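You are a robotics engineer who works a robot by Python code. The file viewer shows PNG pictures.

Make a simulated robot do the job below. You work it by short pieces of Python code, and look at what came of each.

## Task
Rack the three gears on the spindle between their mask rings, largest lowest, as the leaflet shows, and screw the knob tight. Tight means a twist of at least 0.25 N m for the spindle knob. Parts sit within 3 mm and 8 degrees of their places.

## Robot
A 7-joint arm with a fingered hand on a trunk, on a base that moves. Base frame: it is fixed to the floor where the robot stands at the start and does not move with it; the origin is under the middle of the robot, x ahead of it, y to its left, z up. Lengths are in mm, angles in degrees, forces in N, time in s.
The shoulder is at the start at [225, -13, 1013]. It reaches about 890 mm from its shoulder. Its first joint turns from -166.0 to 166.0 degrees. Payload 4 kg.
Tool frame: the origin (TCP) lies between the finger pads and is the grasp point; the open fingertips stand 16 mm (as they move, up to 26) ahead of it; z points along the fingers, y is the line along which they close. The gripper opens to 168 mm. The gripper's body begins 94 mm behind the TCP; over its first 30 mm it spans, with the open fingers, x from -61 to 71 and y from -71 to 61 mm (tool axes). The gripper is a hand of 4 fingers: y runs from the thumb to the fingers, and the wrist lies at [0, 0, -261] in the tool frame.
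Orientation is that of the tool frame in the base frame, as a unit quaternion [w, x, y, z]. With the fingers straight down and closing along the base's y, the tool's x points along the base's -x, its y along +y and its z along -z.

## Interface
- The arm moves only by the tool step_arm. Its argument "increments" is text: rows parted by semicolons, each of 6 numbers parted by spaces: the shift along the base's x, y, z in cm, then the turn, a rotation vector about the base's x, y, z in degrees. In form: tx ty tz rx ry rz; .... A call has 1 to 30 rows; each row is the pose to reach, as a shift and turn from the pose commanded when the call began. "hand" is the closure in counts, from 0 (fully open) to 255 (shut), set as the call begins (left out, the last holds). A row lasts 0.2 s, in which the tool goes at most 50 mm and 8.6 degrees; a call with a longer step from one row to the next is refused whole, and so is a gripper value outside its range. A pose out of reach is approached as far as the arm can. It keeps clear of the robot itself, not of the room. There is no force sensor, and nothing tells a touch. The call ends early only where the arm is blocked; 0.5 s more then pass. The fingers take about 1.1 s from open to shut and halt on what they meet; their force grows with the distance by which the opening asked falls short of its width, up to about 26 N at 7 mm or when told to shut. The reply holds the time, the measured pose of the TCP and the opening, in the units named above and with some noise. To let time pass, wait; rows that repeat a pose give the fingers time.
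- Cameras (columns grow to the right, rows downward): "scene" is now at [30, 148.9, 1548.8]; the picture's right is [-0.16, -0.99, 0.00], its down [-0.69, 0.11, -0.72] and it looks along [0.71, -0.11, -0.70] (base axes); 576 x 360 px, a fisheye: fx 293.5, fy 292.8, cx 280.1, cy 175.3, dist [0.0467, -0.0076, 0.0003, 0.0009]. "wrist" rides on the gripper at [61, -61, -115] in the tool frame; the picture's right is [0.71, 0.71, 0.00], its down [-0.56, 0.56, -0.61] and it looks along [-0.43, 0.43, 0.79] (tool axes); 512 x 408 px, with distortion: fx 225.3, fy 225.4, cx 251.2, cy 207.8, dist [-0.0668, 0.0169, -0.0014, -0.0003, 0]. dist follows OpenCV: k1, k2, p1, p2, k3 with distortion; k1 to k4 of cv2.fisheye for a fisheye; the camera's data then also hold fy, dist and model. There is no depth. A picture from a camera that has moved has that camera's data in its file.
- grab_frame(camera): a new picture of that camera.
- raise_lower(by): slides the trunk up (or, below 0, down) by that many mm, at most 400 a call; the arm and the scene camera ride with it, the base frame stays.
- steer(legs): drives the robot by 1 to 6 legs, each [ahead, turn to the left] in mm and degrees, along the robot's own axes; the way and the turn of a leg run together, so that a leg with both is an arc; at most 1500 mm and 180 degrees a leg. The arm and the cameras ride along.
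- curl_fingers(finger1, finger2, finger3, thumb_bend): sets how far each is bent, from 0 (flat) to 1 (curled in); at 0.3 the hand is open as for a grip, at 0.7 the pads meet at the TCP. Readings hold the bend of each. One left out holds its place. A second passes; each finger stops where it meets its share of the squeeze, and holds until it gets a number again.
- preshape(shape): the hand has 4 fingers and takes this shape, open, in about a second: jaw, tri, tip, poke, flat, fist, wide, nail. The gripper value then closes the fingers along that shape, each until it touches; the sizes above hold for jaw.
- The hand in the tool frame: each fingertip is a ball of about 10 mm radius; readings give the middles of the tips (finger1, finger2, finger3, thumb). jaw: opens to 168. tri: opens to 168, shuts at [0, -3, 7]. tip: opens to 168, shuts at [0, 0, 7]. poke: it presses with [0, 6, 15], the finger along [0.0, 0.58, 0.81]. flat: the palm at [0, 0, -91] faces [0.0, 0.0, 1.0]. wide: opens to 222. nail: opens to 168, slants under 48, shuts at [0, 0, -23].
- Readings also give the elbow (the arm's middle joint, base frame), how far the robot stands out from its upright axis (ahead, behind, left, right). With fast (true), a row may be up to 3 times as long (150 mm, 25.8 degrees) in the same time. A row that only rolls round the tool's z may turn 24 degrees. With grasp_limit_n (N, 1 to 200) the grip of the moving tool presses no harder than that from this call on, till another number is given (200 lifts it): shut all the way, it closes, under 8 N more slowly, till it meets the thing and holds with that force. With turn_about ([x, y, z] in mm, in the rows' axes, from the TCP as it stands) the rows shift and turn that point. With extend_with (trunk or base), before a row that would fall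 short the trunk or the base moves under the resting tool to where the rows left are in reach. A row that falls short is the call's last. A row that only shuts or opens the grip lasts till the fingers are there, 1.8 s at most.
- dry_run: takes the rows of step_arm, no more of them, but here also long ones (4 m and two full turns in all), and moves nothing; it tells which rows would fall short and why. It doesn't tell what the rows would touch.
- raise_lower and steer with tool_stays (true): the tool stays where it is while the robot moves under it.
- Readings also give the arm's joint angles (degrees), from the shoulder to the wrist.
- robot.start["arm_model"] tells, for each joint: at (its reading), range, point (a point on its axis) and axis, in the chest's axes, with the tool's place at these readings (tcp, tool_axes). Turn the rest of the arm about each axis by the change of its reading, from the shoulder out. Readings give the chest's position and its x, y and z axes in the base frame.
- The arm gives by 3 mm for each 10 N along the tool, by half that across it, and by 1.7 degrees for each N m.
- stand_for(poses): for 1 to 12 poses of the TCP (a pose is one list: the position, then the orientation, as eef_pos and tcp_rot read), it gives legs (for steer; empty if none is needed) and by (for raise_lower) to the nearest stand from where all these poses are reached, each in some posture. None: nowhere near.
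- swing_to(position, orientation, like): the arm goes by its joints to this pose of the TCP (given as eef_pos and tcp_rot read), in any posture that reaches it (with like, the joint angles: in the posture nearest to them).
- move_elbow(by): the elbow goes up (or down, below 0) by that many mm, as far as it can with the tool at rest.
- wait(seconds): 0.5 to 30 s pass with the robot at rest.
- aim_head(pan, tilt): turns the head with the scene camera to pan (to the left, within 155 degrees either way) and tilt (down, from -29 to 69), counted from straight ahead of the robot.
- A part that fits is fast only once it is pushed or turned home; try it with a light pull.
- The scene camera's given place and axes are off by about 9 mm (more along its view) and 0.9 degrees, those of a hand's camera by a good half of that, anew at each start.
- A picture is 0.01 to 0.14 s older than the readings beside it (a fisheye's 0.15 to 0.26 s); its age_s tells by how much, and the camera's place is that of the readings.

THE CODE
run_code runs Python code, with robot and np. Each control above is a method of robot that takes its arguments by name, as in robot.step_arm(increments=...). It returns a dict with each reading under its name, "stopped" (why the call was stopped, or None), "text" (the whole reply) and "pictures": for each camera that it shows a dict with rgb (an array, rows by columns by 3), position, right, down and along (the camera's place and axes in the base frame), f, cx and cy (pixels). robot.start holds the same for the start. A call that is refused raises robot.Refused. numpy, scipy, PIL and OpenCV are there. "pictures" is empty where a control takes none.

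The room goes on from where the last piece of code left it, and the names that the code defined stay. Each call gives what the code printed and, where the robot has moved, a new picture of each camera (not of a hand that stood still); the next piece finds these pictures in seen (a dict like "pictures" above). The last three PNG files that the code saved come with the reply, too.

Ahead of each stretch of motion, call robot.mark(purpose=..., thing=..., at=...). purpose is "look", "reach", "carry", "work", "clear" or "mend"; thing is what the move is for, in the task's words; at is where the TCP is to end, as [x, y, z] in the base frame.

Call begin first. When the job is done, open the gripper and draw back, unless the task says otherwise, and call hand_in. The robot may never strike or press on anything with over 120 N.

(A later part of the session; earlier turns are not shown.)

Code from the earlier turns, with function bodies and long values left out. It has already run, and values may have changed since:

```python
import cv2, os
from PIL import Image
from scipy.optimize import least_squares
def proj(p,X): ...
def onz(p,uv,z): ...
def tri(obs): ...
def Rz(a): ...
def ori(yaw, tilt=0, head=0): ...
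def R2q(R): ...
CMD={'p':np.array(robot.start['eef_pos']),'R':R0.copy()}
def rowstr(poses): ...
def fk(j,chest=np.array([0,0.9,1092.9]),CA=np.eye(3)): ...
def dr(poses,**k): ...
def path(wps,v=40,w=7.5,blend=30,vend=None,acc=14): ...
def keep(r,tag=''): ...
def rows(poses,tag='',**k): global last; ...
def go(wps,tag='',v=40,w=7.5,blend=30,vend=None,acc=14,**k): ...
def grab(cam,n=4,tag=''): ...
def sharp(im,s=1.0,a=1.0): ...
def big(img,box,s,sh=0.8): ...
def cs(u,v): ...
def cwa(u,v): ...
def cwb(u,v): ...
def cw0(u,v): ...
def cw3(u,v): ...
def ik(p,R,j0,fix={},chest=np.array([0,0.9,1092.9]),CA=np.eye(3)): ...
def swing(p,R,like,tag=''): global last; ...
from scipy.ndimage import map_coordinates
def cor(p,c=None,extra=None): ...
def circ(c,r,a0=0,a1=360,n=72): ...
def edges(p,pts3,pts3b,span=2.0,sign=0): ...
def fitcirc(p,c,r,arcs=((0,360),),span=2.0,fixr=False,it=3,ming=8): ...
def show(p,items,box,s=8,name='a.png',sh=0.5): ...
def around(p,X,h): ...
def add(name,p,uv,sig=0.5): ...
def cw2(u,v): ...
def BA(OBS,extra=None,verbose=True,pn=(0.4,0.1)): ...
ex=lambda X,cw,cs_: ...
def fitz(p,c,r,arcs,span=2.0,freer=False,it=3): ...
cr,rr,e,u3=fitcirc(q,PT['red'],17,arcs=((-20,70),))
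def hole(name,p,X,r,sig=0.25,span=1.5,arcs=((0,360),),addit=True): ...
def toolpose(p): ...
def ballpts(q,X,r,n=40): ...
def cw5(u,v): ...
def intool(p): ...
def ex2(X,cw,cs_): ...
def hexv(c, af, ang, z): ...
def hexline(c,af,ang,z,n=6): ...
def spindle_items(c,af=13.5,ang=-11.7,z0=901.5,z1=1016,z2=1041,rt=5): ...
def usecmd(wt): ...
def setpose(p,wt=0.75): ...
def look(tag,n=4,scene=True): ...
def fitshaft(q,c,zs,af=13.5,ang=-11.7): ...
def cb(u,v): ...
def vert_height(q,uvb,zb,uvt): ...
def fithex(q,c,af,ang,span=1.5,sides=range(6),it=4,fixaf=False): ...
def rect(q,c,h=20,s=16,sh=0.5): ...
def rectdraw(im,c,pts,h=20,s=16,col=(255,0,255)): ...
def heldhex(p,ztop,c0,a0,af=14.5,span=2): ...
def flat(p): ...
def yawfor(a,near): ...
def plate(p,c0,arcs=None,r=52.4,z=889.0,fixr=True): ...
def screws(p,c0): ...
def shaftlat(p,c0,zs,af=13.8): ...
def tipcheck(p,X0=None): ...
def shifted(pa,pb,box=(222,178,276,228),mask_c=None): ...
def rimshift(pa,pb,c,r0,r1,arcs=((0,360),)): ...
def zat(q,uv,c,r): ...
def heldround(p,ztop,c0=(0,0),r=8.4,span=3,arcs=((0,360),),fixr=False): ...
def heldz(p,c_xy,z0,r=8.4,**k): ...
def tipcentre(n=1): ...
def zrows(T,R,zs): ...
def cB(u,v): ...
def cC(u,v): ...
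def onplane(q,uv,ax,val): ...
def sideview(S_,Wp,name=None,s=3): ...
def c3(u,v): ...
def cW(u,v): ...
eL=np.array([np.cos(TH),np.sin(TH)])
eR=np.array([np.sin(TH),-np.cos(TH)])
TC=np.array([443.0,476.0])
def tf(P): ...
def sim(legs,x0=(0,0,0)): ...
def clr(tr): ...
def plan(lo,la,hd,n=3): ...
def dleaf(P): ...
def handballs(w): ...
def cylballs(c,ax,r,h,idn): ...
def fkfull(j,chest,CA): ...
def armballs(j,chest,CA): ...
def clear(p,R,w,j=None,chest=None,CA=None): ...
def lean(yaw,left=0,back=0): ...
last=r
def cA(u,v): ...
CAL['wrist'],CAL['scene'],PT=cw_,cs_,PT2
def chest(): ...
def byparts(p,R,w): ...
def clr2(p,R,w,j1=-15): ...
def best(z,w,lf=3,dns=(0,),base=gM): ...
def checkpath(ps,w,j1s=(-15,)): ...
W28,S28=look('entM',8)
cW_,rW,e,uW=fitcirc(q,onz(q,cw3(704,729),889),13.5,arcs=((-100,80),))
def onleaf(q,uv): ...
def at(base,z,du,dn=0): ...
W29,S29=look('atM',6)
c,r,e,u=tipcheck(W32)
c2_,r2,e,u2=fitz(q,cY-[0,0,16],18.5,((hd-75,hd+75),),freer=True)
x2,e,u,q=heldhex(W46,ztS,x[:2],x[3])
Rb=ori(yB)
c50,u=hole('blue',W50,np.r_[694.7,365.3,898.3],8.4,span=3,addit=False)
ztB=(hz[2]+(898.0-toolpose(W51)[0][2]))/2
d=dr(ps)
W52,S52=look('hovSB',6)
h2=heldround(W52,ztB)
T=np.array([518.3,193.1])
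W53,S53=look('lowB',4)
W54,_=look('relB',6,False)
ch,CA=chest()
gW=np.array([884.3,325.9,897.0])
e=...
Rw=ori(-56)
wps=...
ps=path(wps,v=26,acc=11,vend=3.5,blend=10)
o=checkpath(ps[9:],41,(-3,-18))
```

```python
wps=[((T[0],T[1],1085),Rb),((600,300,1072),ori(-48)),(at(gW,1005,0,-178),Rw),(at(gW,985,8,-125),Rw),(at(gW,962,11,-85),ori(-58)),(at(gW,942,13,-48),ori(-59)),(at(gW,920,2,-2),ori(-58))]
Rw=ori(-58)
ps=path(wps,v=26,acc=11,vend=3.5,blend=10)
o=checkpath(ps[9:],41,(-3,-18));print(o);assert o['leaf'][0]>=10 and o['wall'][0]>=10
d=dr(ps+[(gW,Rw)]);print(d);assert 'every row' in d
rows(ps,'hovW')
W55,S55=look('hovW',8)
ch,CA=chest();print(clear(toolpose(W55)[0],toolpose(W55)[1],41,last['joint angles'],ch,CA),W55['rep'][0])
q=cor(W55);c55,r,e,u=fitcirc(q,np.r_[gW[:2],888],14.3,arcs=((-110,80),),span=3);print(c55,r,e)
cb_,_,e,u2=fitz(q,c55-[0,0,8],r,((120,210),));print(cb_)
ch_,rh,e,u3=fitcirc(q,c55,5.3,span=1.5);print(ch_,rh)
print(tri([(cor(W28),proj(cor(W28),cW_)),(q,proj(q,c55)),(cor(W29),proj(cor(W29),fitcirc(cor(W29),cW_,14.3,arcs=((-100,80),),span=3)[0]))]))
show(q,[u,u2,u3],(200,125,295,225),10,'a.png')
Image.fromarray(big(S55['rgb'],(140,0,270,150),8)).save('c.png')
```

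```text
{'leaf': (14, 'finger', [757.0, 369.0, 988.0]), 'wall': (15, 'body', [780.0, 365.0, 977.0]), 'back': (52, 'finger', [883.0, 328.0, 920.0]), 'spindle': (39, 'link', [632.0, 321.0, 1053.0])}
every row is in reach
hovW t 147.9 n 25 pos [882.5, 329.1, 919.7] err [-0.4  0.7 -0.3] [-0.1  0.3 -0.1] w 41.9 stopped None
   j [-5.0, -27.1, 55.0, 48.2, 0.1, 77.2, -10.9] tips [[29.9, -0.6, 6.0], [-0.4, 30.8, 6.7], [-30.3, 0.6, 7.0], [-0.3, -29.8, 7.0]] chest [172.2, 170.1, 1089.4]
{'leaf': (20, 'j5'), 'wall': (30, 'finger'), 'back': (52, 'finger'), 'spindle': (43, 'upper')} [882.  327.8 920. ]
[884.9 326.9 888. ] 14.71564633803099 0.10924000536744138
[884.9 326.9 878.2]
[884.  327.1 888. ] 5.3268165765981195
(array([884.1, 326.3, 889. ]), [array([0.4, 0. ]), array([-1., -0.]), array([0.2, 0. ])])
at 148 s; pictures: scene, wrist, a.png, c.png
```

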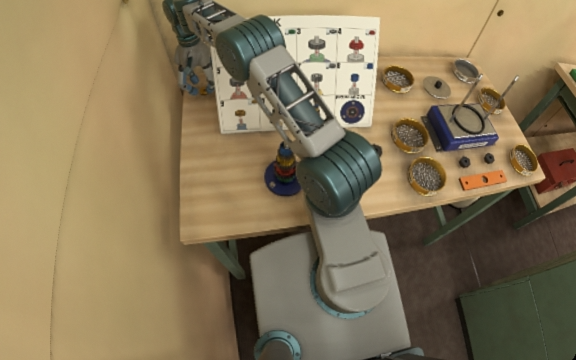

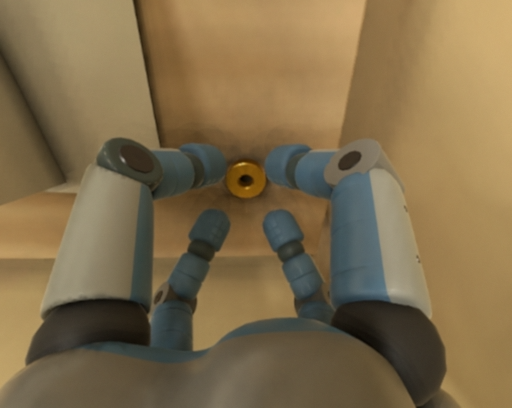

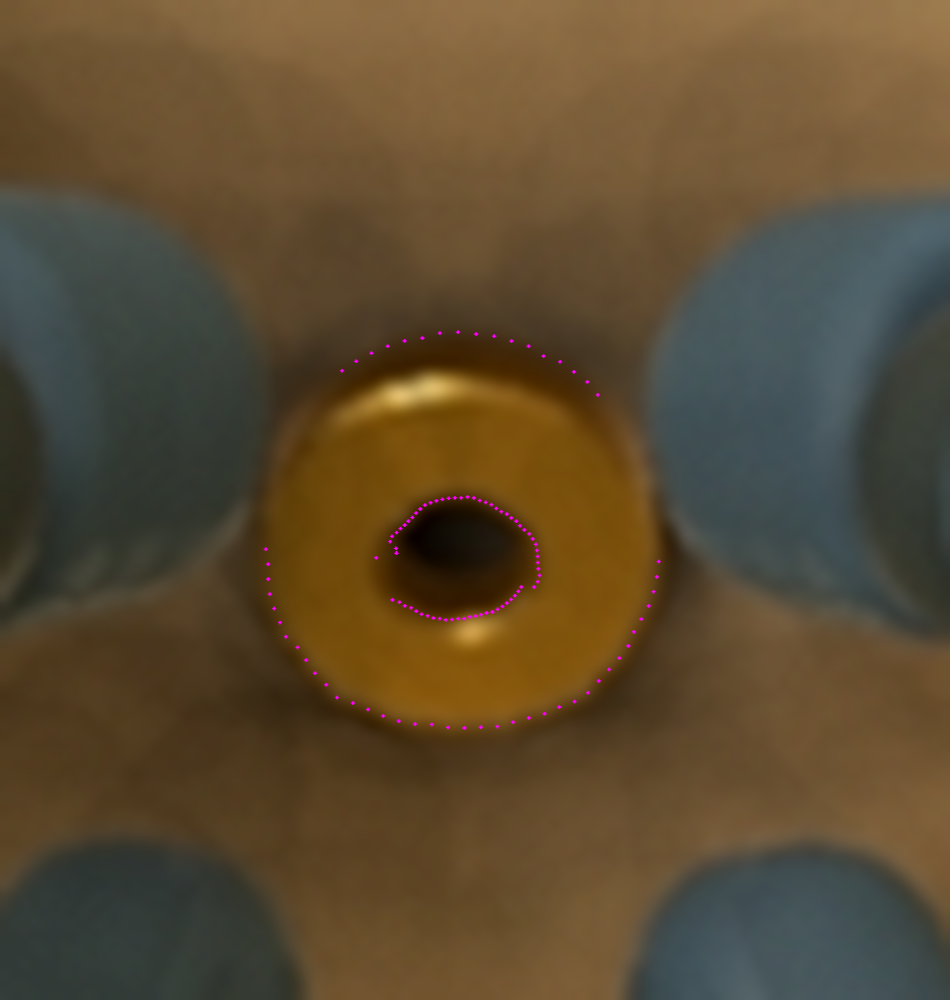

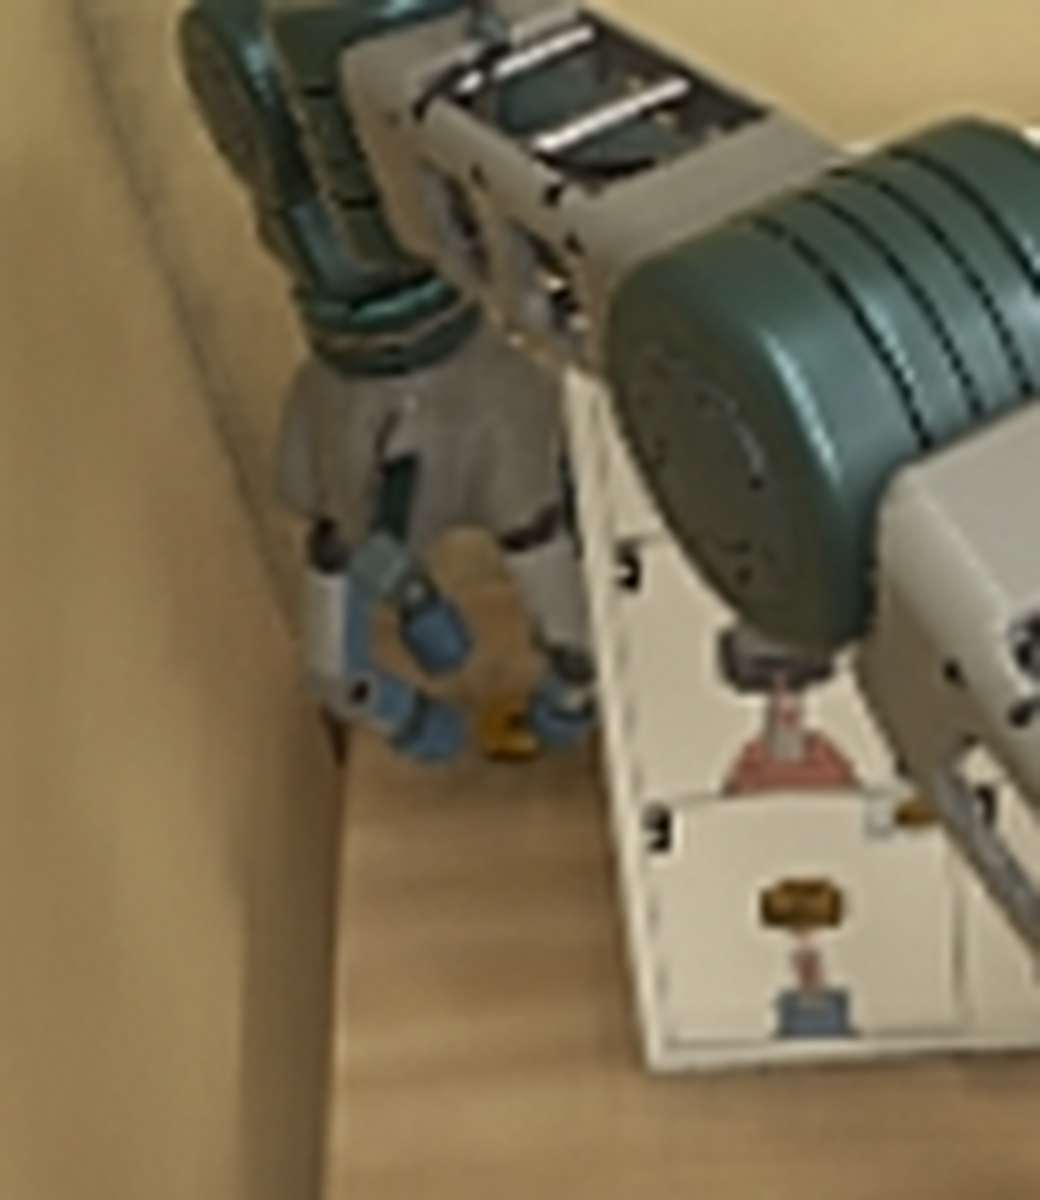

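```python
import inspect
np.set_printoptions(precision=2,suppress=True)
q=cor(W55)
Image.fromarray(big(W55['rgb'],(0,0,512,408),2,0.5)).save('w.png')
uv=proj(q,np.array([884.4,326.9,889.]));print(uv)
u,v=np.round(np.ravel(uv)).astype(int)
show(q,[circ(np.array([884.4,326.9,889.]),14.5,0,360,36),(circ(np.array([884.4,326.9,880.5]),14.5,0,360,36),(0,255,255))],(u-55,v-50,u+55,v+50),8,'a.png')
Image.fromarray(big(S55['rgb'],(0,0,576,360),2,0.5)).save('s.png')
```

```text
[245.33 181.66]
at 148 s; pictures: w.png, a.png, s.png
```

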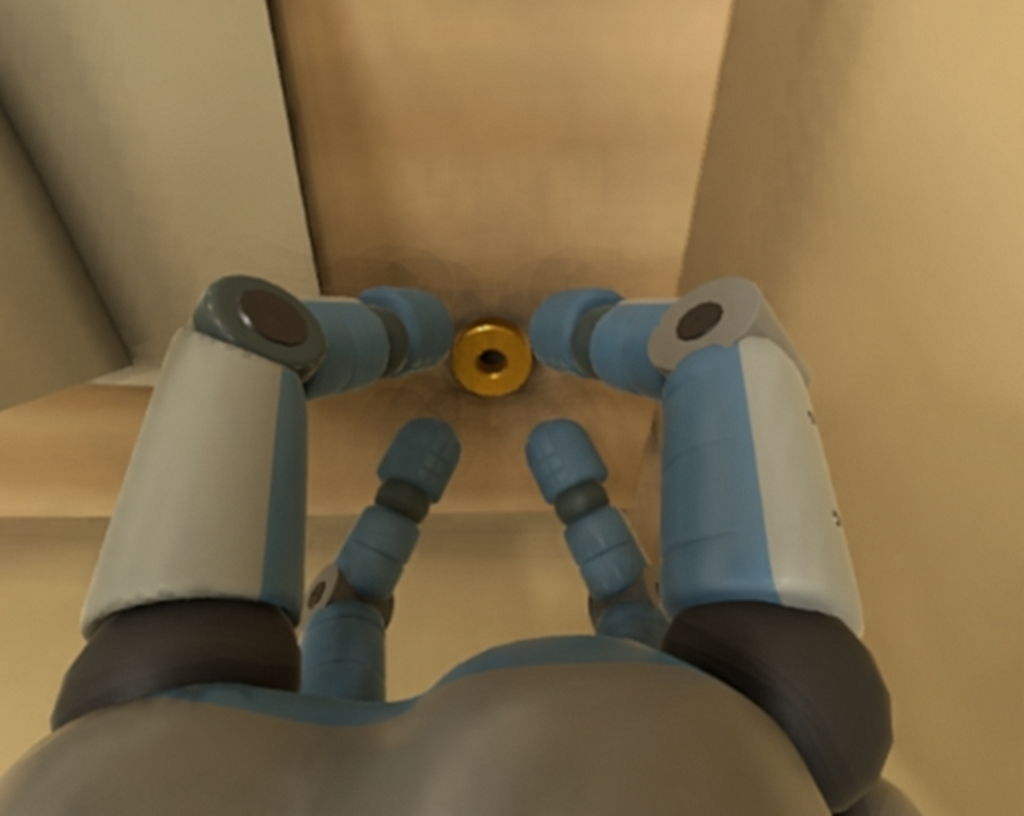

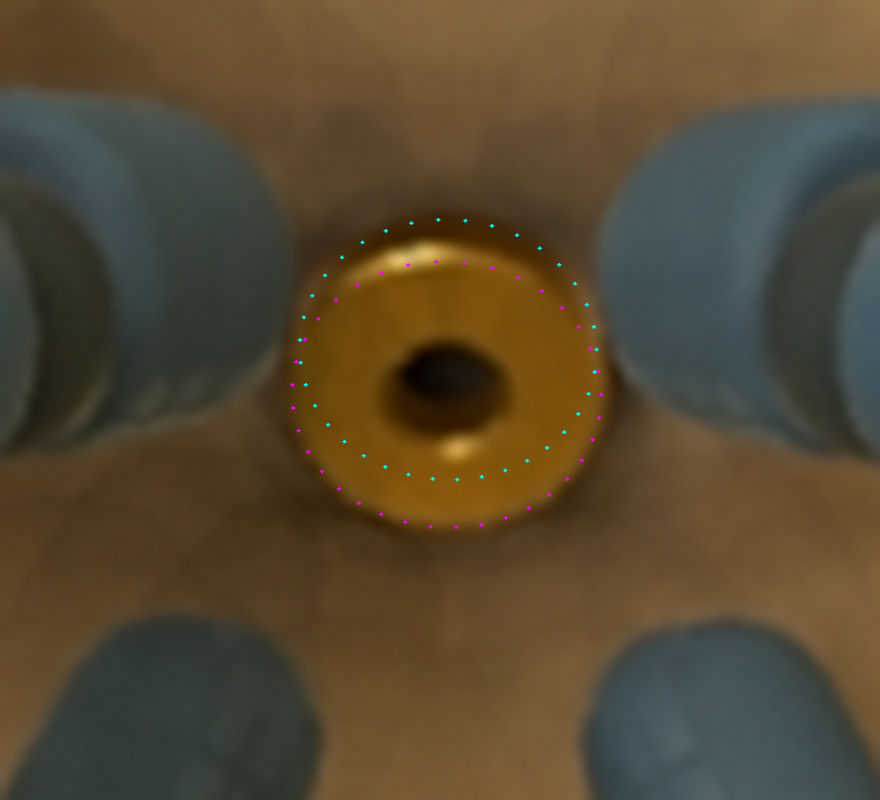

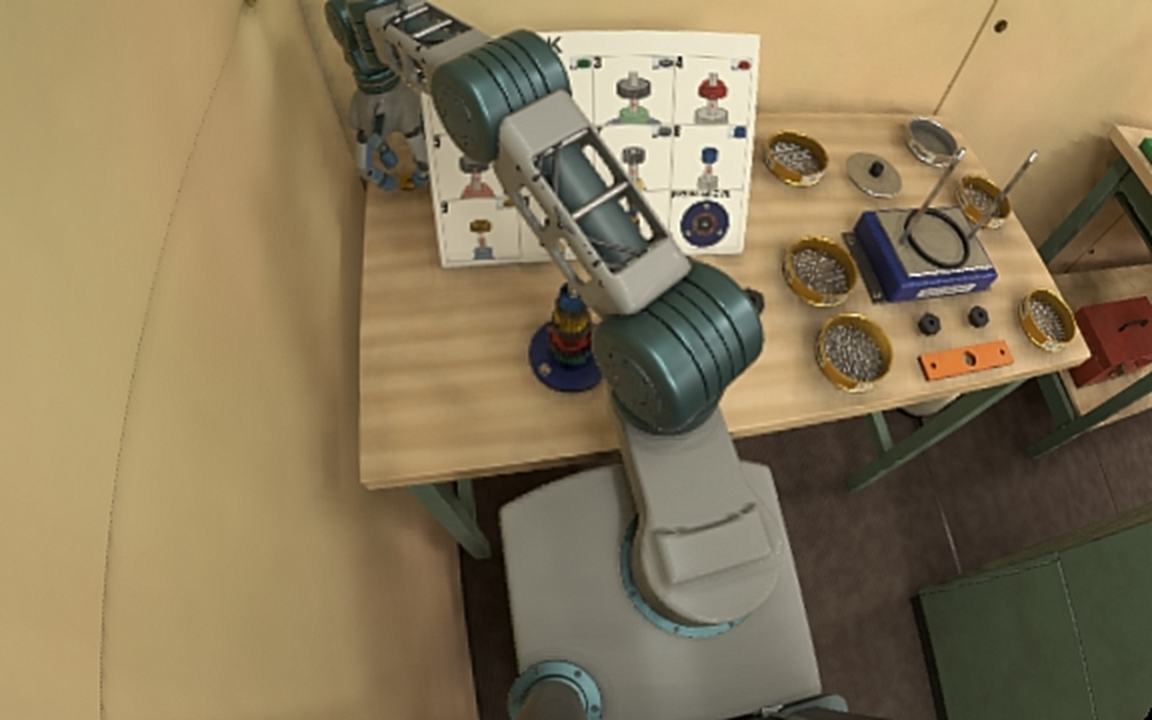

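```python
T=np.array([884.2,326.8])
print('tipcentre',tipcentre())
for z in (910,900,895.5):
    for j1 in (-5,-8):
        c,e,j=clr2([T[0],T[1],z],Rw,42,j1);print(z,j1,c,np.round(j,1))
print(dr(zrows(T,Rw,[912,904,899,896])))
```

```text
tipcentre [0.2 0.5]
910 -5 {'leaf': (15, 'j5'), 'wall': (31, 'finger'), 'back': (50, 'finger'), 'spindle': (42, 'upper')} [ -5.  -26.8  55.3  49.5  -0.   75.2 -11.2]
910 -8 {'leaf': (16, 'j5'), 'wall': (31, 'finger'), 'back': (50, 'finger'), 'spindle': (43, 'upper')} [ -8.  -22.9  54.   52.   -0.   74.1 -12. ]
900 -5 {'leaf': (11, 'j5'), 'wall': (31, 'finger'), 'back': (50, 'finger'), 'spindle': (41, 'upper')} [ -5.  -26.8  55.8  50.5  -0.   73.6 -11.2]
900 -8 {'leaf': (12, 'j5'), 'wall': (31, 'finger'), 'back': (50, 'finger'), 'spindle': (42, 'upper')} [ -8.  -22.9  54.5  52.9  -0.   72.5 -12. ]
895.5 -5 {'leaf': (9, 'j5'), 'wall': (31, 'finger'), 'back': (50, 'finger'), 'spindle': (40, 'upper')} [ -5.  -26.8  56.1  50.9  -0.   72.9 -11.2]
895.5 -8 {'leaf': (10, 'j5'), 'wall': (31, 'finger'), 'back': (50, 'finger'), 'spindle': (41, 'upper')} [ -8.  -22.9  54.8  53.3  -0.   71.9 -12. ]
every row is in reach
at 148 s; pictures: scene, wrist
```

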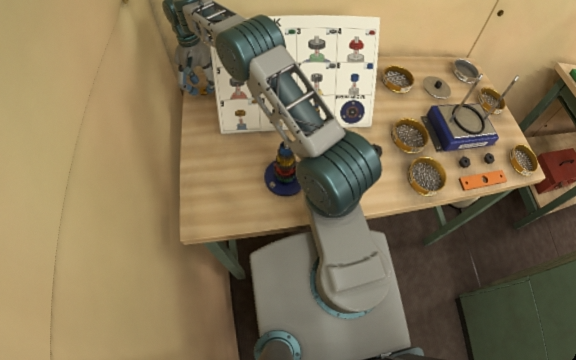

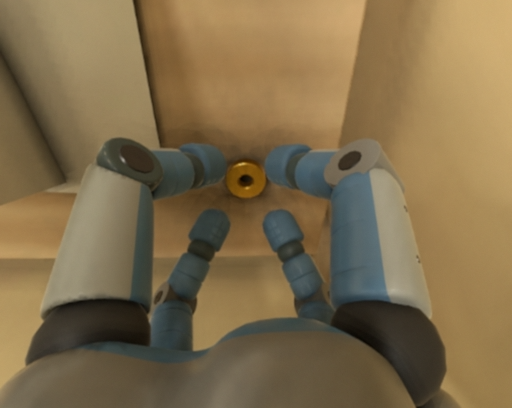

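```python
robot.mark(purpose='reach',thing='brass washer',at=[884.2,326.8,896])
r=rows(zrows(T,Rw,[912,904,899,896.0]),'wdown')
W56,S56=look('56')
q=cor(W56);uv=proj(q,np.array([884.4,326.9,889.]));u,v=np.round(np.ravel(uv)).astype(int)
show(q,[circ(np.array([884.4,326.9,889.]),14.5,0,360,36),(circ(np.array([884.4,326.9,880.5]),14.5,0,360,36),(0,255,255))],(u-60,v-55,u+60,v+55),8,'a.png')
```

```text
wdown t 149.2 n 4 pos [883.9, 327.7, 896.4] err [-0.3  0.9  0.4] [-0.14  0.21  0.51] w 42.3 stopped None
   j [-4.3, -27.7, 56.6, 49.6, 0.0, 74.0, -11.4] tips [[29.9, -0.6, 6.0], [-0.1, 29.4, 6.1], [-29.9, 0.8, 6.2], [0.0, -30.3, 7.2]] chest [171.8, 170.0, 1089.5]
at 149 s; pictures: scene, wrist, a.png
```

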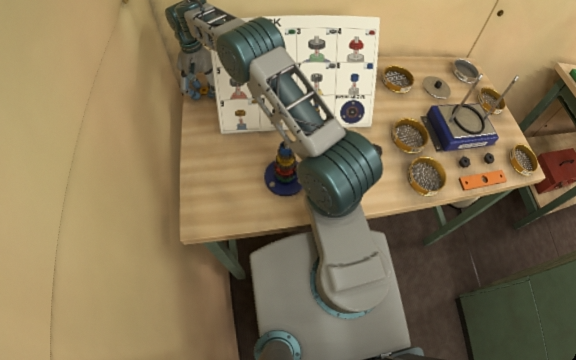

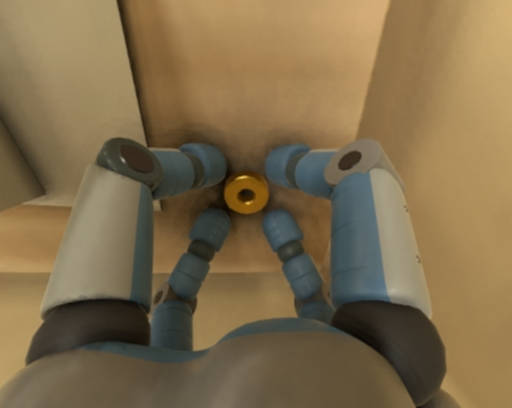

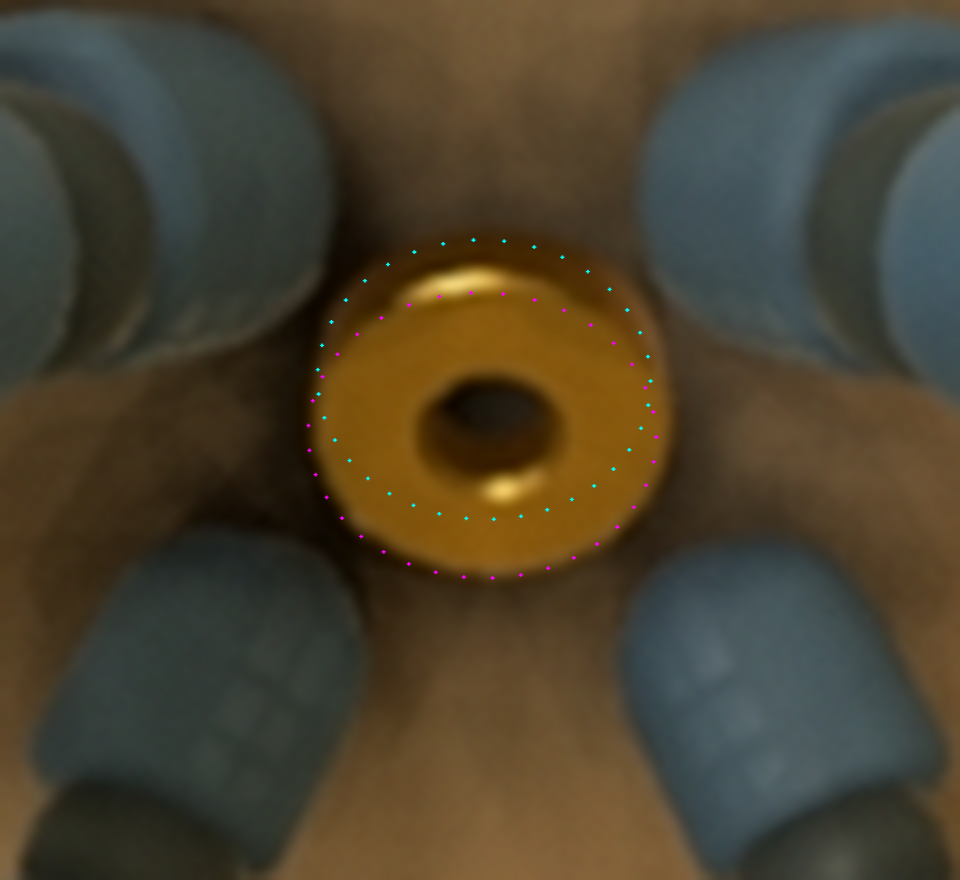

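```python
r=rows(zrows(T+np.array([0.1,-0.3]),Rw,[894.5]),'wdown2')
W57,S57=look('57',scene=False)
def patchshift(pa,pb,box,up=4):
    A=cv2.cvtColor(pa['rgb'].astype(np.float32),cv2.COLOR_RGB2GRAY);B=cv2.cvtColor(pb['rgb'].astype(np.float32),cv2.COLOR_RGB2GRAY)
    A=cv2.GaussianBlur(A,(0,0),.7);B=cv2.GaussianBlur(B,(0,0),.7)
    uu,vv=np.meshgrid(np.arange(box[0],box[2]),np.arange(box[1],box[3]));a=A[vv,uu].ravel();a=(a-a.mean())/a.std()
    def f(x):
        b=map_coordinates(B,[vv.ravel()+x[1],uu.ravel()+x[0]],order=3);return (b-b.mean())/b.std()-a
    best=min((np.sum(f([du,dv])**2),du,dv) for du in range(-3,4) for dv in range(-4,5))
    s=least_squares(f,[best[1]+.01,best[2]+.01],diff_step=None,x_scale=1.,method='lm');return np.round(s.x,2),round(1-np.mean(s.fun**2)/2,3)
boxes={'washer':(232,178,262,208),'tipNL':(195,140,228,185),'tipNR':(262,140,300,185),'tipFL':(192,210,230,250),'tipFR':(262,210,300,250),'leafedge':(110,190,165,215)}
for k,b in boxes.items(): print(k,patchshift(W56,W57,b))
q=cor(W56);print('expected for 1.5 mm',proj(q,np.array([884.4,326.9,890.5]))-proj(q,np.array([884.4,326.9,889.])))
```

```text
wdown2 t 149.8 n 1 pos [884.3, 327.3, 896.4] err [-0.   0.8  1.9] [0.   0.   0.36] w 42.3 stopped None
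   j [-4.4, -27.6, 56.7, 49.5, 0.0, 74.0, -11.5] tips [[29.8, -0.3, 6.2], [-0.1, 29.4, 6.1], [-29.7, 0.1, 6.6], [0.0, -30.3, 7.2]] chest [171.3, 171.5, 1088.8]
washer (array([ 0.26, -0.42]), np.float64(0.99))
tipNL (array([0.02, 0.05]), np.float64(0.999))
tipNR (array([ 0.27, -0.3 ]), np.float64(0.994))
tipFL (array([ 0.1 , -0.24]), np.float64(0.998))
tipFR (array([-0.04, -0.04]), np.float64(0.998))
leafedge (array([ 0.02, -0.11]), np.float64(1.0))
expected for 1.5 mm [-0.04  1.31]
at 150 s; pictures: scene, wrist
```

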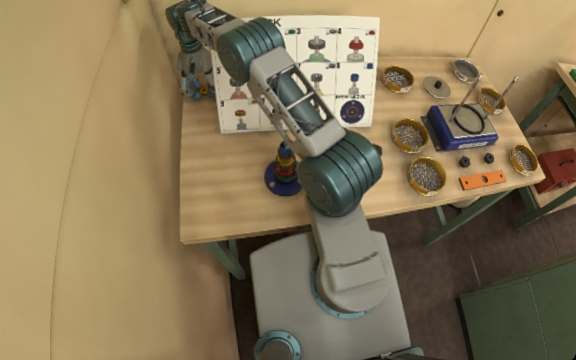

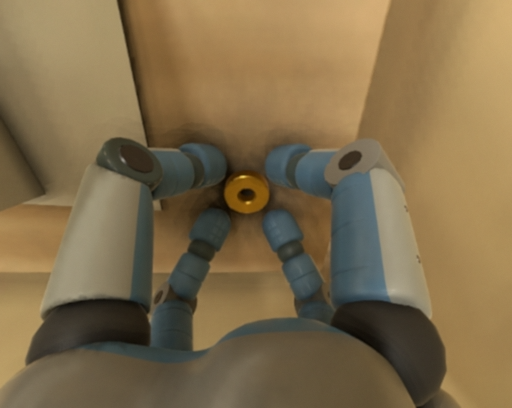

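```python
r=rows(zrows(T+np.array([0.1,-0.3]),Rw,[895.6]*4),'wclose',hand=255,grasp_limit_n=6)
W58,S58=look('58',scene=False)
print(last['bend'])
Image.fromarray(big(W58['rgb'],(186,140,306,250),8,0.5)).save('a.png')
```

```text
wclose t 151.1 n 4 pos [884.5, 326.0, 897.4] err [ 0.2 -0.5  1.8] [-0.04  0.16  0.36] w 25.8 stopped None
   j [-4.4, -27.4, 56.7, 49.4, -0.4, 74.1, -11.2] tips [[21.9, 0.2, 6.6], [0.4, 21.9, 5.9], [-21.5, -0.2, 6.3], [-0.3, -21.1, 5.6]] chest [171.5, 171.5, 1088.7]
[0.64, 0.64, 0.65, 0.64]
at 151 s; pictures: scene, wrist, a.png
```

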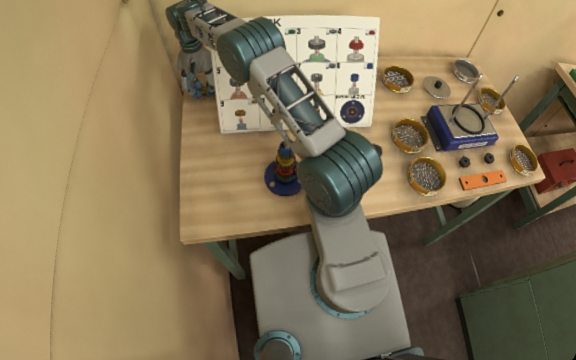

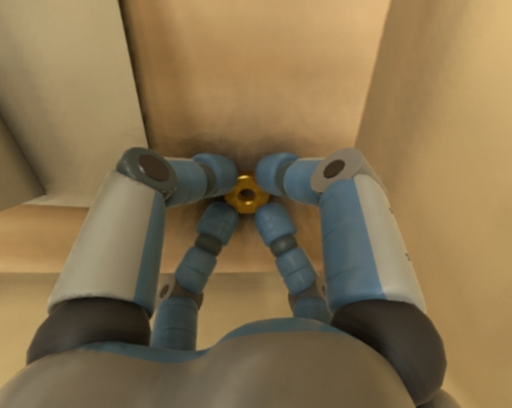

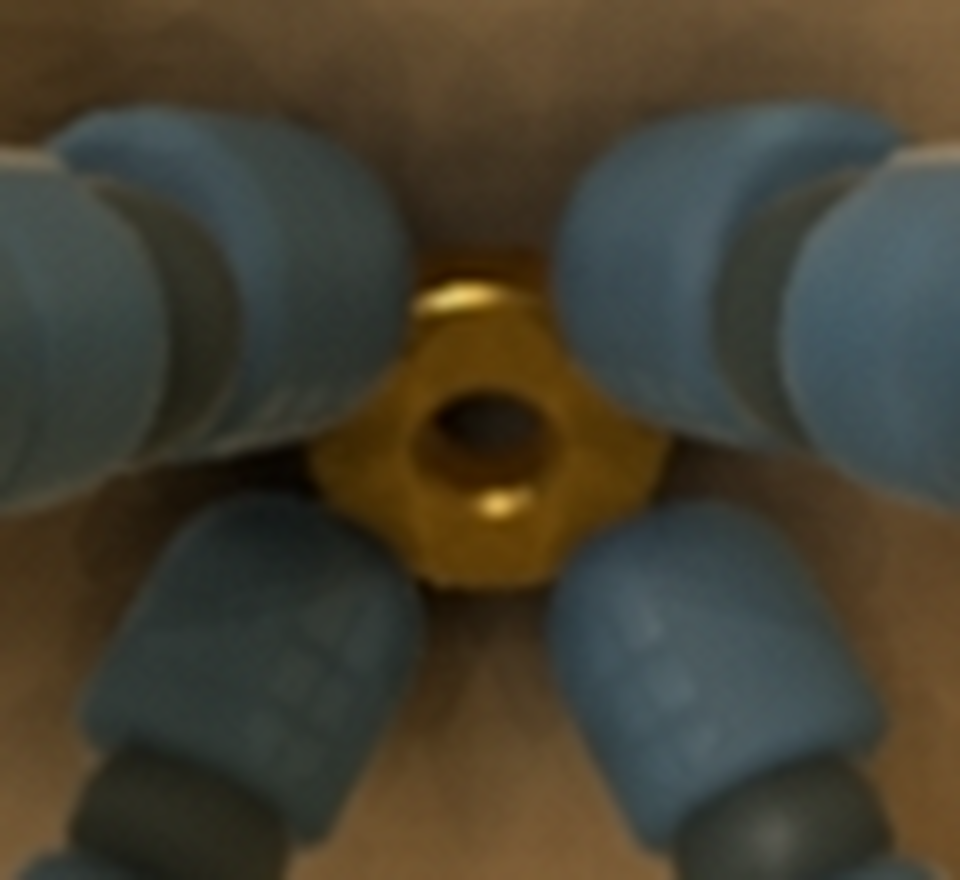

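```python
robot.mark(purpose='carry',thing='brass washer',at=[518.4,192.9,1068])
T2=T+np.array([0.1,-0.3])
r=rows(zrows(T2,Rw,[898,902,908,914]),'wlift')
W59,S59=look('59',scene=False)
print(patchshift(W58,W59,(236,183,258,205)))
Image.fromarray(big(W59['rgb'],(186,140,306,250),8,0.5)).save('a.png')
```

```text
wlift t 152.4 n 4 pos [884.2, 326.0, 913.0] err [-0.1 -0.5 -1. ] [-0.25  0.27  0.36] w 14.4 stopped None
   j [-5.1, -26.6, 55.7, 48.4, 0.1, 76.3, -11.8] tips [[13.8, 0.4, 6.0], [0.1, 14.4, 5.0], [-14.4, -1.3, 5.0], [0.4, -14.9, 6.3]] chest [171.9, 170.6, 1088.7]
(array([-2.18, -9.64]), np.float64(0.326))
at 153 s; pictures: scene, wrist, a.png
```

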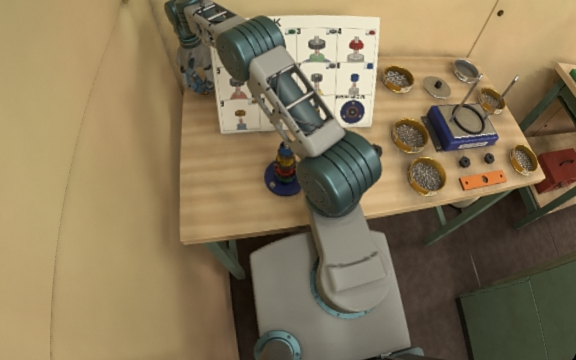

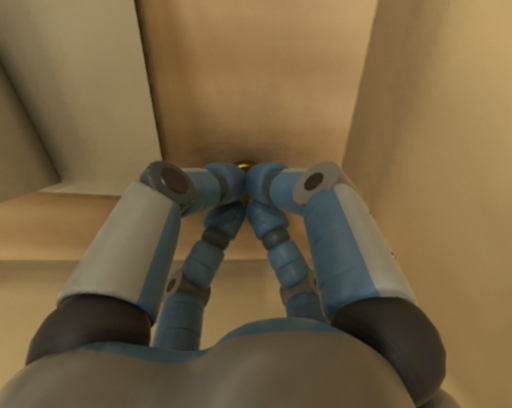

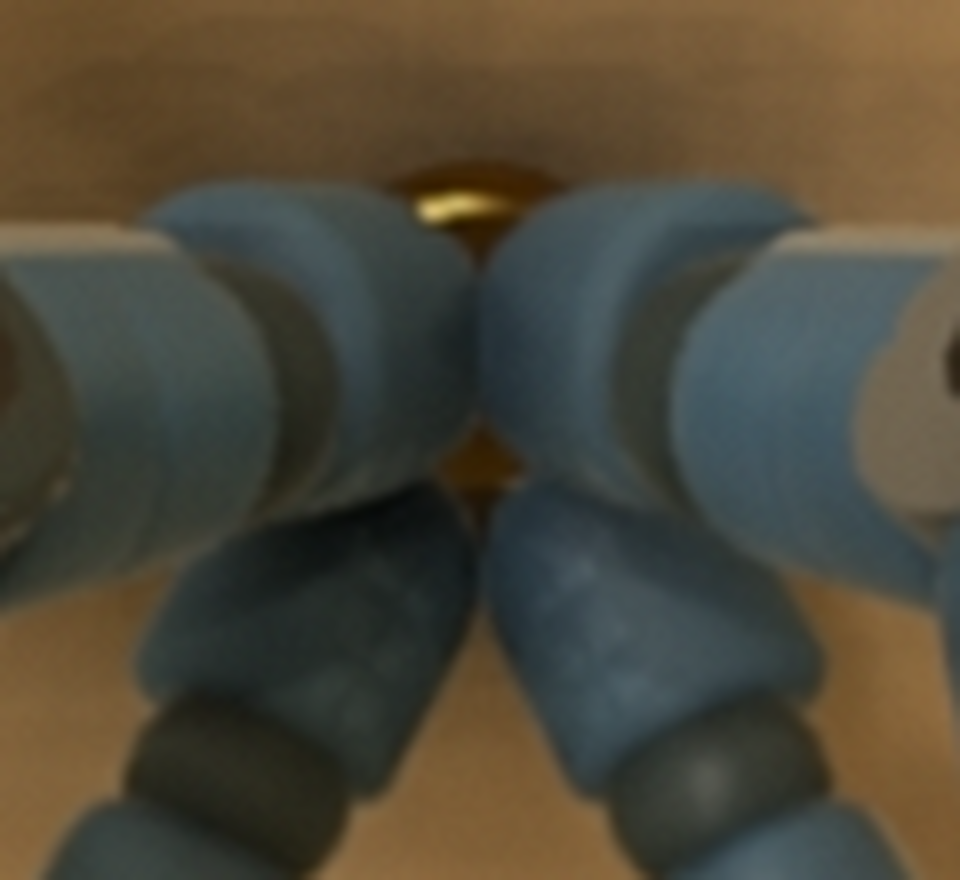

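```python
print('washer t',tf(np.array([[884.4,326.9,880]])))
for k in PT: print(k,np.round(PT[k],1), np.round(tf(np.array([PT[k]]))[0],1))
print(eL,eR)
```

```text
washer t [[461.85  61.33]]
red [541.9  75.  897.9] [174.2 374.4]
green [422.1  18.2 897. ] [ 67.6 453.2]
yellow [589.  345.1 898.8] [168.4 100.4]
knob [505.6 -54.7 901.6] [163.6 508.7]
BR [587.  -90.1 886.6] [250.3 527.8]
bluepic [ 672.2  -53.9 1007.4] [326.9 475.9]
gear7 [ 695.7   44.3 1012.1] [331.1 374.9]
red4 [ 719.3  -68.7 1080. ] [376.  481.3]
above [625.8 -40.2 924.9] [278.8 471.3]
blue [693.1 363.  899.8] [267.2  62.8]
scrA [491.7 162.5 892.5] [108.2 298.3]
scrB [504.9 230.2 892.5] [108.1 229.3]
scrC [557.3 184.8 892.6] [168.2 263.8]
p1 [613.3 -60.4 912.8] [270.4 493.6]
p2 [624.7 -16.4 913.9] [273.1 448.2]
p3 [637.1 -43.4 948.4] [290.5 472.3]
gs [488.5 292.2 894.5] [ 80.  171.6]
gm [774.4 347.  895.9] [350.1  62.7]
tip [ 517.2  192.7 1044.3] [127.4 263.7]
corner [439.7 474.2 886.4] [-2.9  2.4]
BL [700.7 312.8 886.7] [284.3 110.5]
boss [517.8 192.5 902.8] [128.  263.8]
TL [ 851.6  272.9 1140.6] [440.  120.7]
[ 0.98 -0.19] [-0.19 -0.98]
at 153 s; pictures: none, as the robot has not moved
```

```python
def tb(t0,t1,z): return np.r_[TC+t0*eL+t1*eR,z]
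print(tb(461.85,61.33,897))
for t0 in (462,440,420,400,380,360,340,320,300,280,260,240,220,200,170,140):
    best=[]
    for t1 in (40,44,48,52,56,61):
        for lf in (0,):
            c,e,j=clr2(tb(t0,t1,897.3),lean(-56,lf,0),33,-5)
            best.append((min(c['leaf'][0],c['wall'][0]),t1,lf,c['leaf'],c['wall'],c['spindle'],round(e,1)))
    print(t0,max(best), np.round(j))
```

```text
[884.4 326.9 897. ]
462 (13, 44, 0, (13, 'j5'), (15, 'body'), (33, 'upper'), np.float64(0.0)) [ -5. -27.  56.  50.  -0.  73. -13.]
440 (19, 48, 0, (21, 'j6'), (19, 'body'), (47, 'upper'), np.float64(0.0)) [ -5. -28.  50.  61.  -0.  68. -12.]
420 (21, 52, 0, (21, 'j6'), (23, 'body'), (48, 'link'), np.float64(0.0)) [ -5. -29.  46.  69.  -0.  65. -11.]
400 (18, 48, 0, (18, 'body'), (19, 'body'), (48, 'link'), np.float64(0.0)) [ -5. -31.  42.  76.  -0.  62.  -9.]
380 (15, 44, 0, (15, 'body'), (15, 'body'), (48, 'link'), np.float64(0.0)) [ -5. -32.  38.  82.  -0.  59.  -8.]
360 (12, 44, 0, (12, 'finger'), (15, 'body'), (48, 'link'), np.float64(0.0)) [ -5. -34.  35.  88.  -0.  57.  -6.]
340 (15, 44, 0, (16, 'body'), (15, 'body'), (48, 'link'), np.float64(0.0)) [ -5. -36.  32.  93.  -0.  55.  -4.]
320 (18, 48, 0, (18, 'body'), (19, 'body'), (48, 'link'), np.float64(0.0)) [ -5. -37.  29.  98.  -0.  53.  -3.]
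300 (15, 44, 0, (17, 'finger'), (15, 'body'), (48, 'link'), np.float64(0.0)) [ -5. -39.  26. 102.  -0.  51.  -1.]
280 (12, 44, 0, (12, 'finger'), (15, 'body'), (48, 'link'), np.float64(0.0)) [ -5. -41.  24. 106.  -0.  50.   2.]
260 (15, 44, 0, (16, 'finger'), (15, 'body'), (48, 'link'), np.float64(0.0)) [ -5. -44.  21. 110.  -0.  49.   4.]
240 (23, 52, 0, (23, 'finger'), (23, 'body'), (48, 'link'), np.float64(0.0)) [ -5. -46.  19. 114.  -0.  47.   6.]
220 (32, 61, 0, (36, 'tip'), (32, 'body'), (48, 'link'), np.float64(0.0)) [ -5. -49.  17. 117.  -0.  46.   9.]
200 (32, 61, 0, (52, 'tip'), (32, 'body'), (48, 'link'), np.float64(0.0)) [ -5. -52.  15. 120.  -0.  45.  12.]
170 (32, 61, 0, (78, 'tip'), (32, 'body'), (48, 'link'), np.float64(0.0)) [ -5. -56.  12. 124.  -0.  44.  16.]
140 (32, 61, 0, (104, 'finger'), (32, 'body'), (48, 'link'), np.float64(0.0)) [ -5. -61.  10. 127.  -0.  43.  21.]
at 153 s; pictures: none, as the robot has not moved
```

```python
robot.mark(purpose='mend',thing='brass washer',at=[884.3,326.5,897])
r=rows(zrows(T2,Rw,[914,911,904,899.5,897.1]),'wcage',hand=194,grasp_limit_n=6)
W60,S60=look('60',scene=False)
print(patchshift(W56,W60,(232,178,262,208)))
Image.fromarray(big(W60['rgb'],(186,140,306,250),8,0.5)).save('a.png')
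Rn=ori(-11)
wp=[(tb(438,47,897),ori(-56)),(tb(385,44.5,897),ori(-56)),(tb(262,44.5,897),ori(-56)),(tb(222,56,897),ori(-52)),(tb(140,102,897),Rn)]
ps=path(wp,v=24,w=5.5,blend=14,acc=7)
print(len(ps),checkpath(ps,33,(-5,-12)))
print(dr(ps))
```

```text
wcage t 154.4 n 5 pos [884.3, 325.5, 897.1] err [-0. -1.  0.] [-0.14  0.21  0.36] w 41.3 stopped None
   j [-4.6, -27.2, 56.5, 49.8, 0.1, 74.0, -11.5] tips [[29.1, 0.2, 5.6], [1.0, 29.2, 5.9], [-29.2, 0.0, 6.2], [0.3, -30.0, 6.0]] chest [171.7, 170.6, 1088.8]
(array([-2.65,  0.8 ]), np.float64(0.991))
21 {'leaf': (12, 'finger', [785.0, 364.0, 897.0]), 'wall': (16, 'body', [830.0, 354.0, 897.0]), 'back': (57, 'body', [879.0, 331.0, 897.0]), 'spindle': (43, 'upper', [879.0, 331.0, 897.0])}
every row is in reach
at 154 s; pictures: scene, wrist, a.png
```

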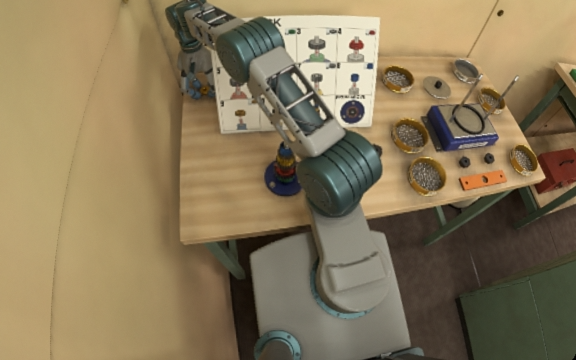

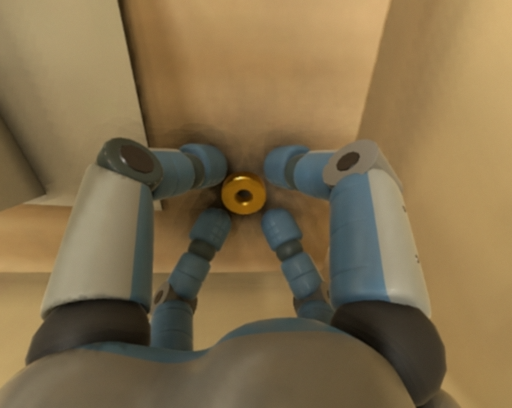

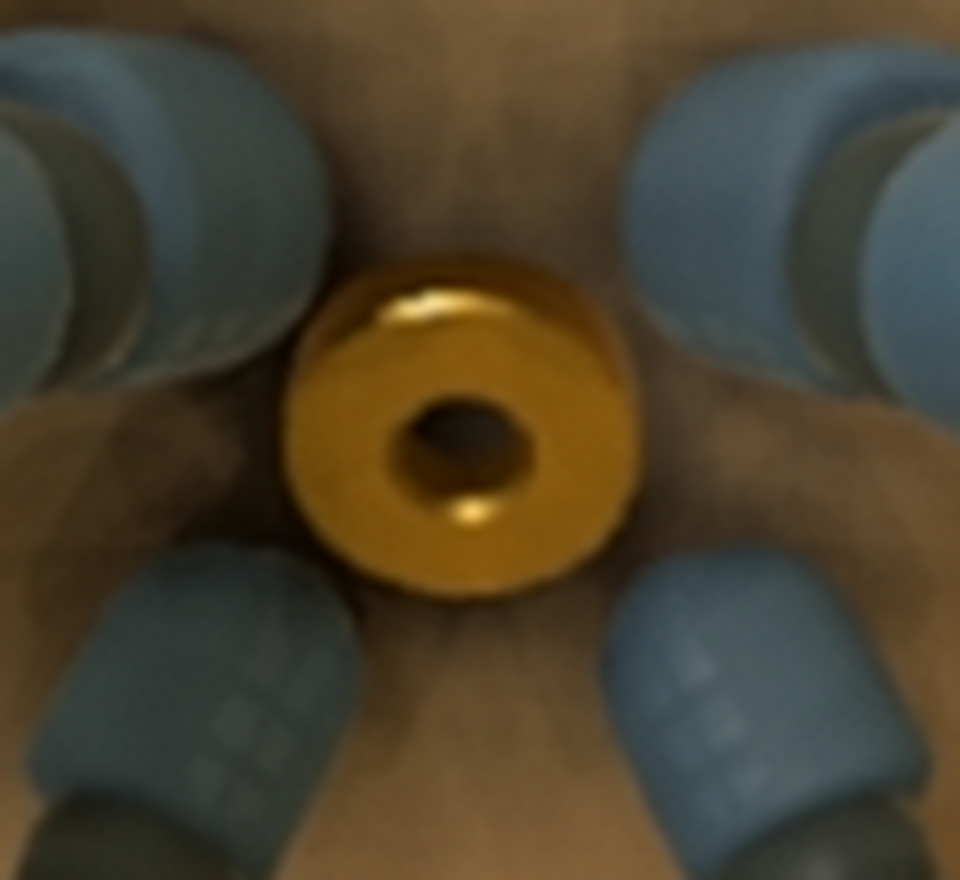

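```python
robot.mark(purpose='carry',thing='brass washer',at=[float(v) for v in np.round(tb(140,102,897),1)])
r=rows(ps,'wdrag',hand=207)
W61,S61=look('61')
Image.fromarray(big(W61['rgb'],(186,140,306,250),8,0.5)).save('a.png')
Image.fromarray(big(S61['rgb'],(150,0,420,260),4,0.5)).save('s.png')
```

```text
wdrag t 159.0 n 21 pos [561.5, 348.0, 897.8] err [ 0.76 -0.96  0.8 ] [ 0.11 -0.01  0.09] w 31.2 stopped None
   j [18.3, -84.8, 13.7, 120.5, -0.1, 45.7, -23.5] tips [[24.7, 0.5, 7.2], [0.6, 25.7, 6.8], [-24.8, -0.4, 5.5], [-0.4, -25.0, 7.0]] chest [172.9, 171.0, 1086.2]
at 159 s; pictures: scene, wrist, a.png, s.png
```

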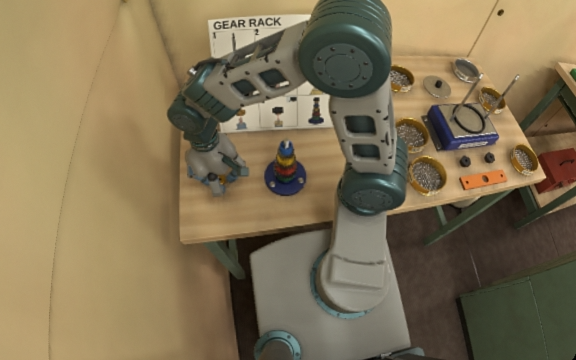

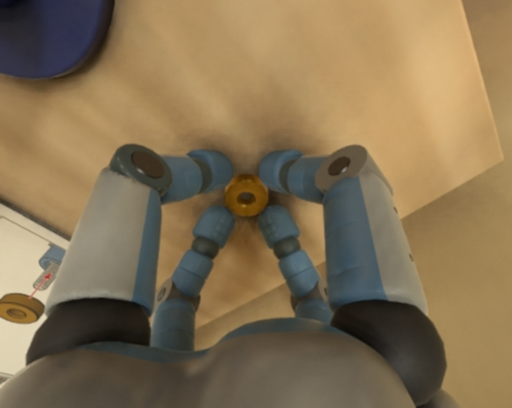

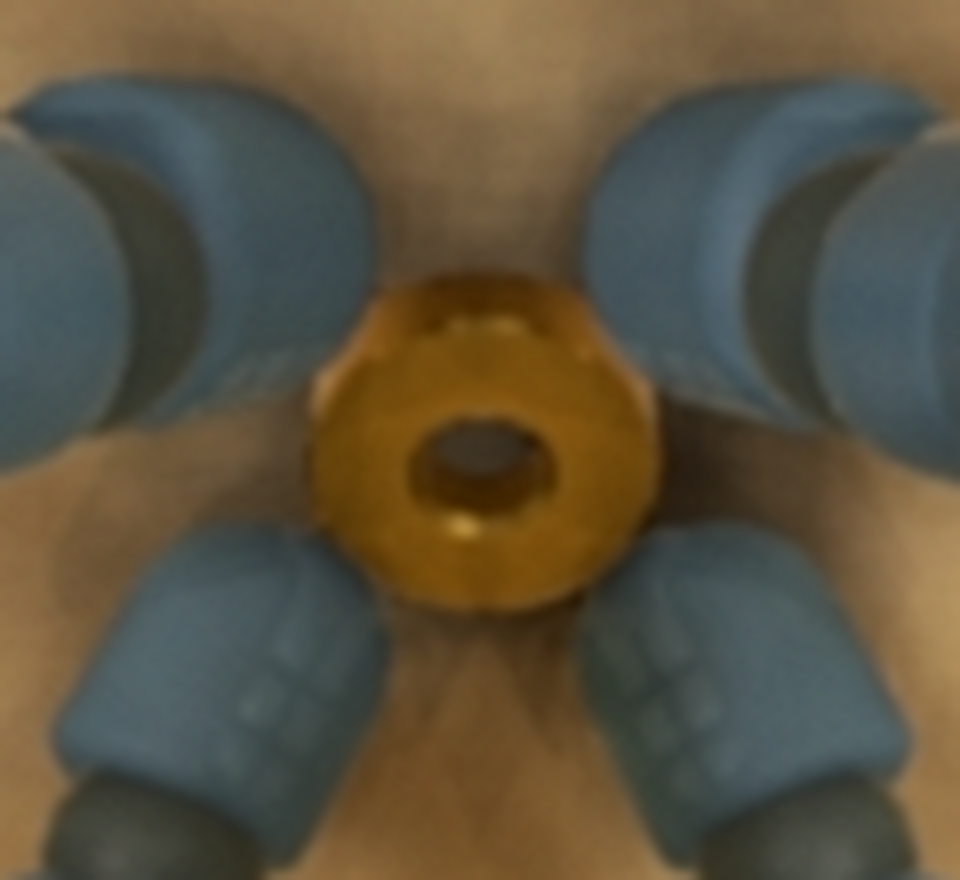

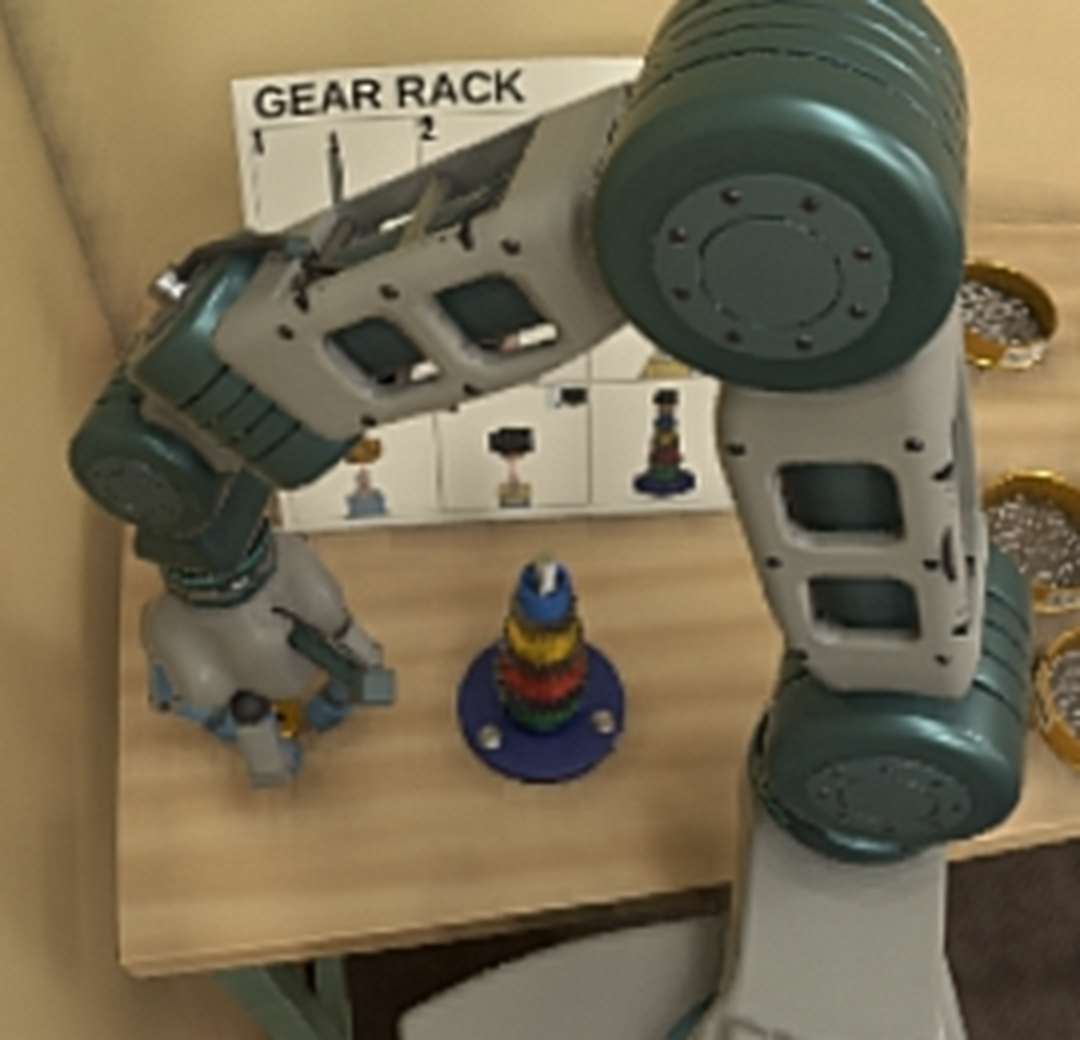

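```python
q=cor(W61)
Tw=tb(140,102,897)
for z in (886.5,887.5,888.5):
    c0=np.ravel(onz(q,np.array([[246.0,197.8]]),z))
    c,r,e,u=fitcirc(q,c0,6.0,span=2,arcs=((0,360),));print('hole',z,c,round(r,2),round(e,2))
    c2,r2,e2,u2=fitcirc(q,c0,14.5,span=2,arcs=((-60,140),));print('outer',z,c2,round(r2,2),round(e2,2))
c0=np.ravel(onz(q,np.array([[246.0,197.8]]),888.3))
im=show(q,[circ(c0,14.0,0,360,48),circ(c0,6.0,0,360,24),(circ(np.r_[c0[:2],880.5],14.5,130,290,20),(0,255,255)),(circ(np.r_[c0[:2],881.3],5.3,0,360,20),(0,255,0))],(216,166,276,226),16,'a.png')
print(c0,Tw)
```

```text
hole 886.5 [563.2  350.57 886.5 ] 5.45 0.09
outer 886.5 [563.99 351.29 886.5 ] 14.9 0.15
hole 887.5 [562.6  350.18 887.5 ] 5.4 0.09
outer 887.5 [563.36 350.88 887.5 ] 14.81 0.21
hole 888.5 [562.  349.8 888.5] 5.36 0.1
outer 888.5 [562.78 350.47 888.5 ] 14.69 0.14
[561.93 349.94 888.3 ] [560.74 348.96 897.  ]
at 159 s; pictures: a.png
```

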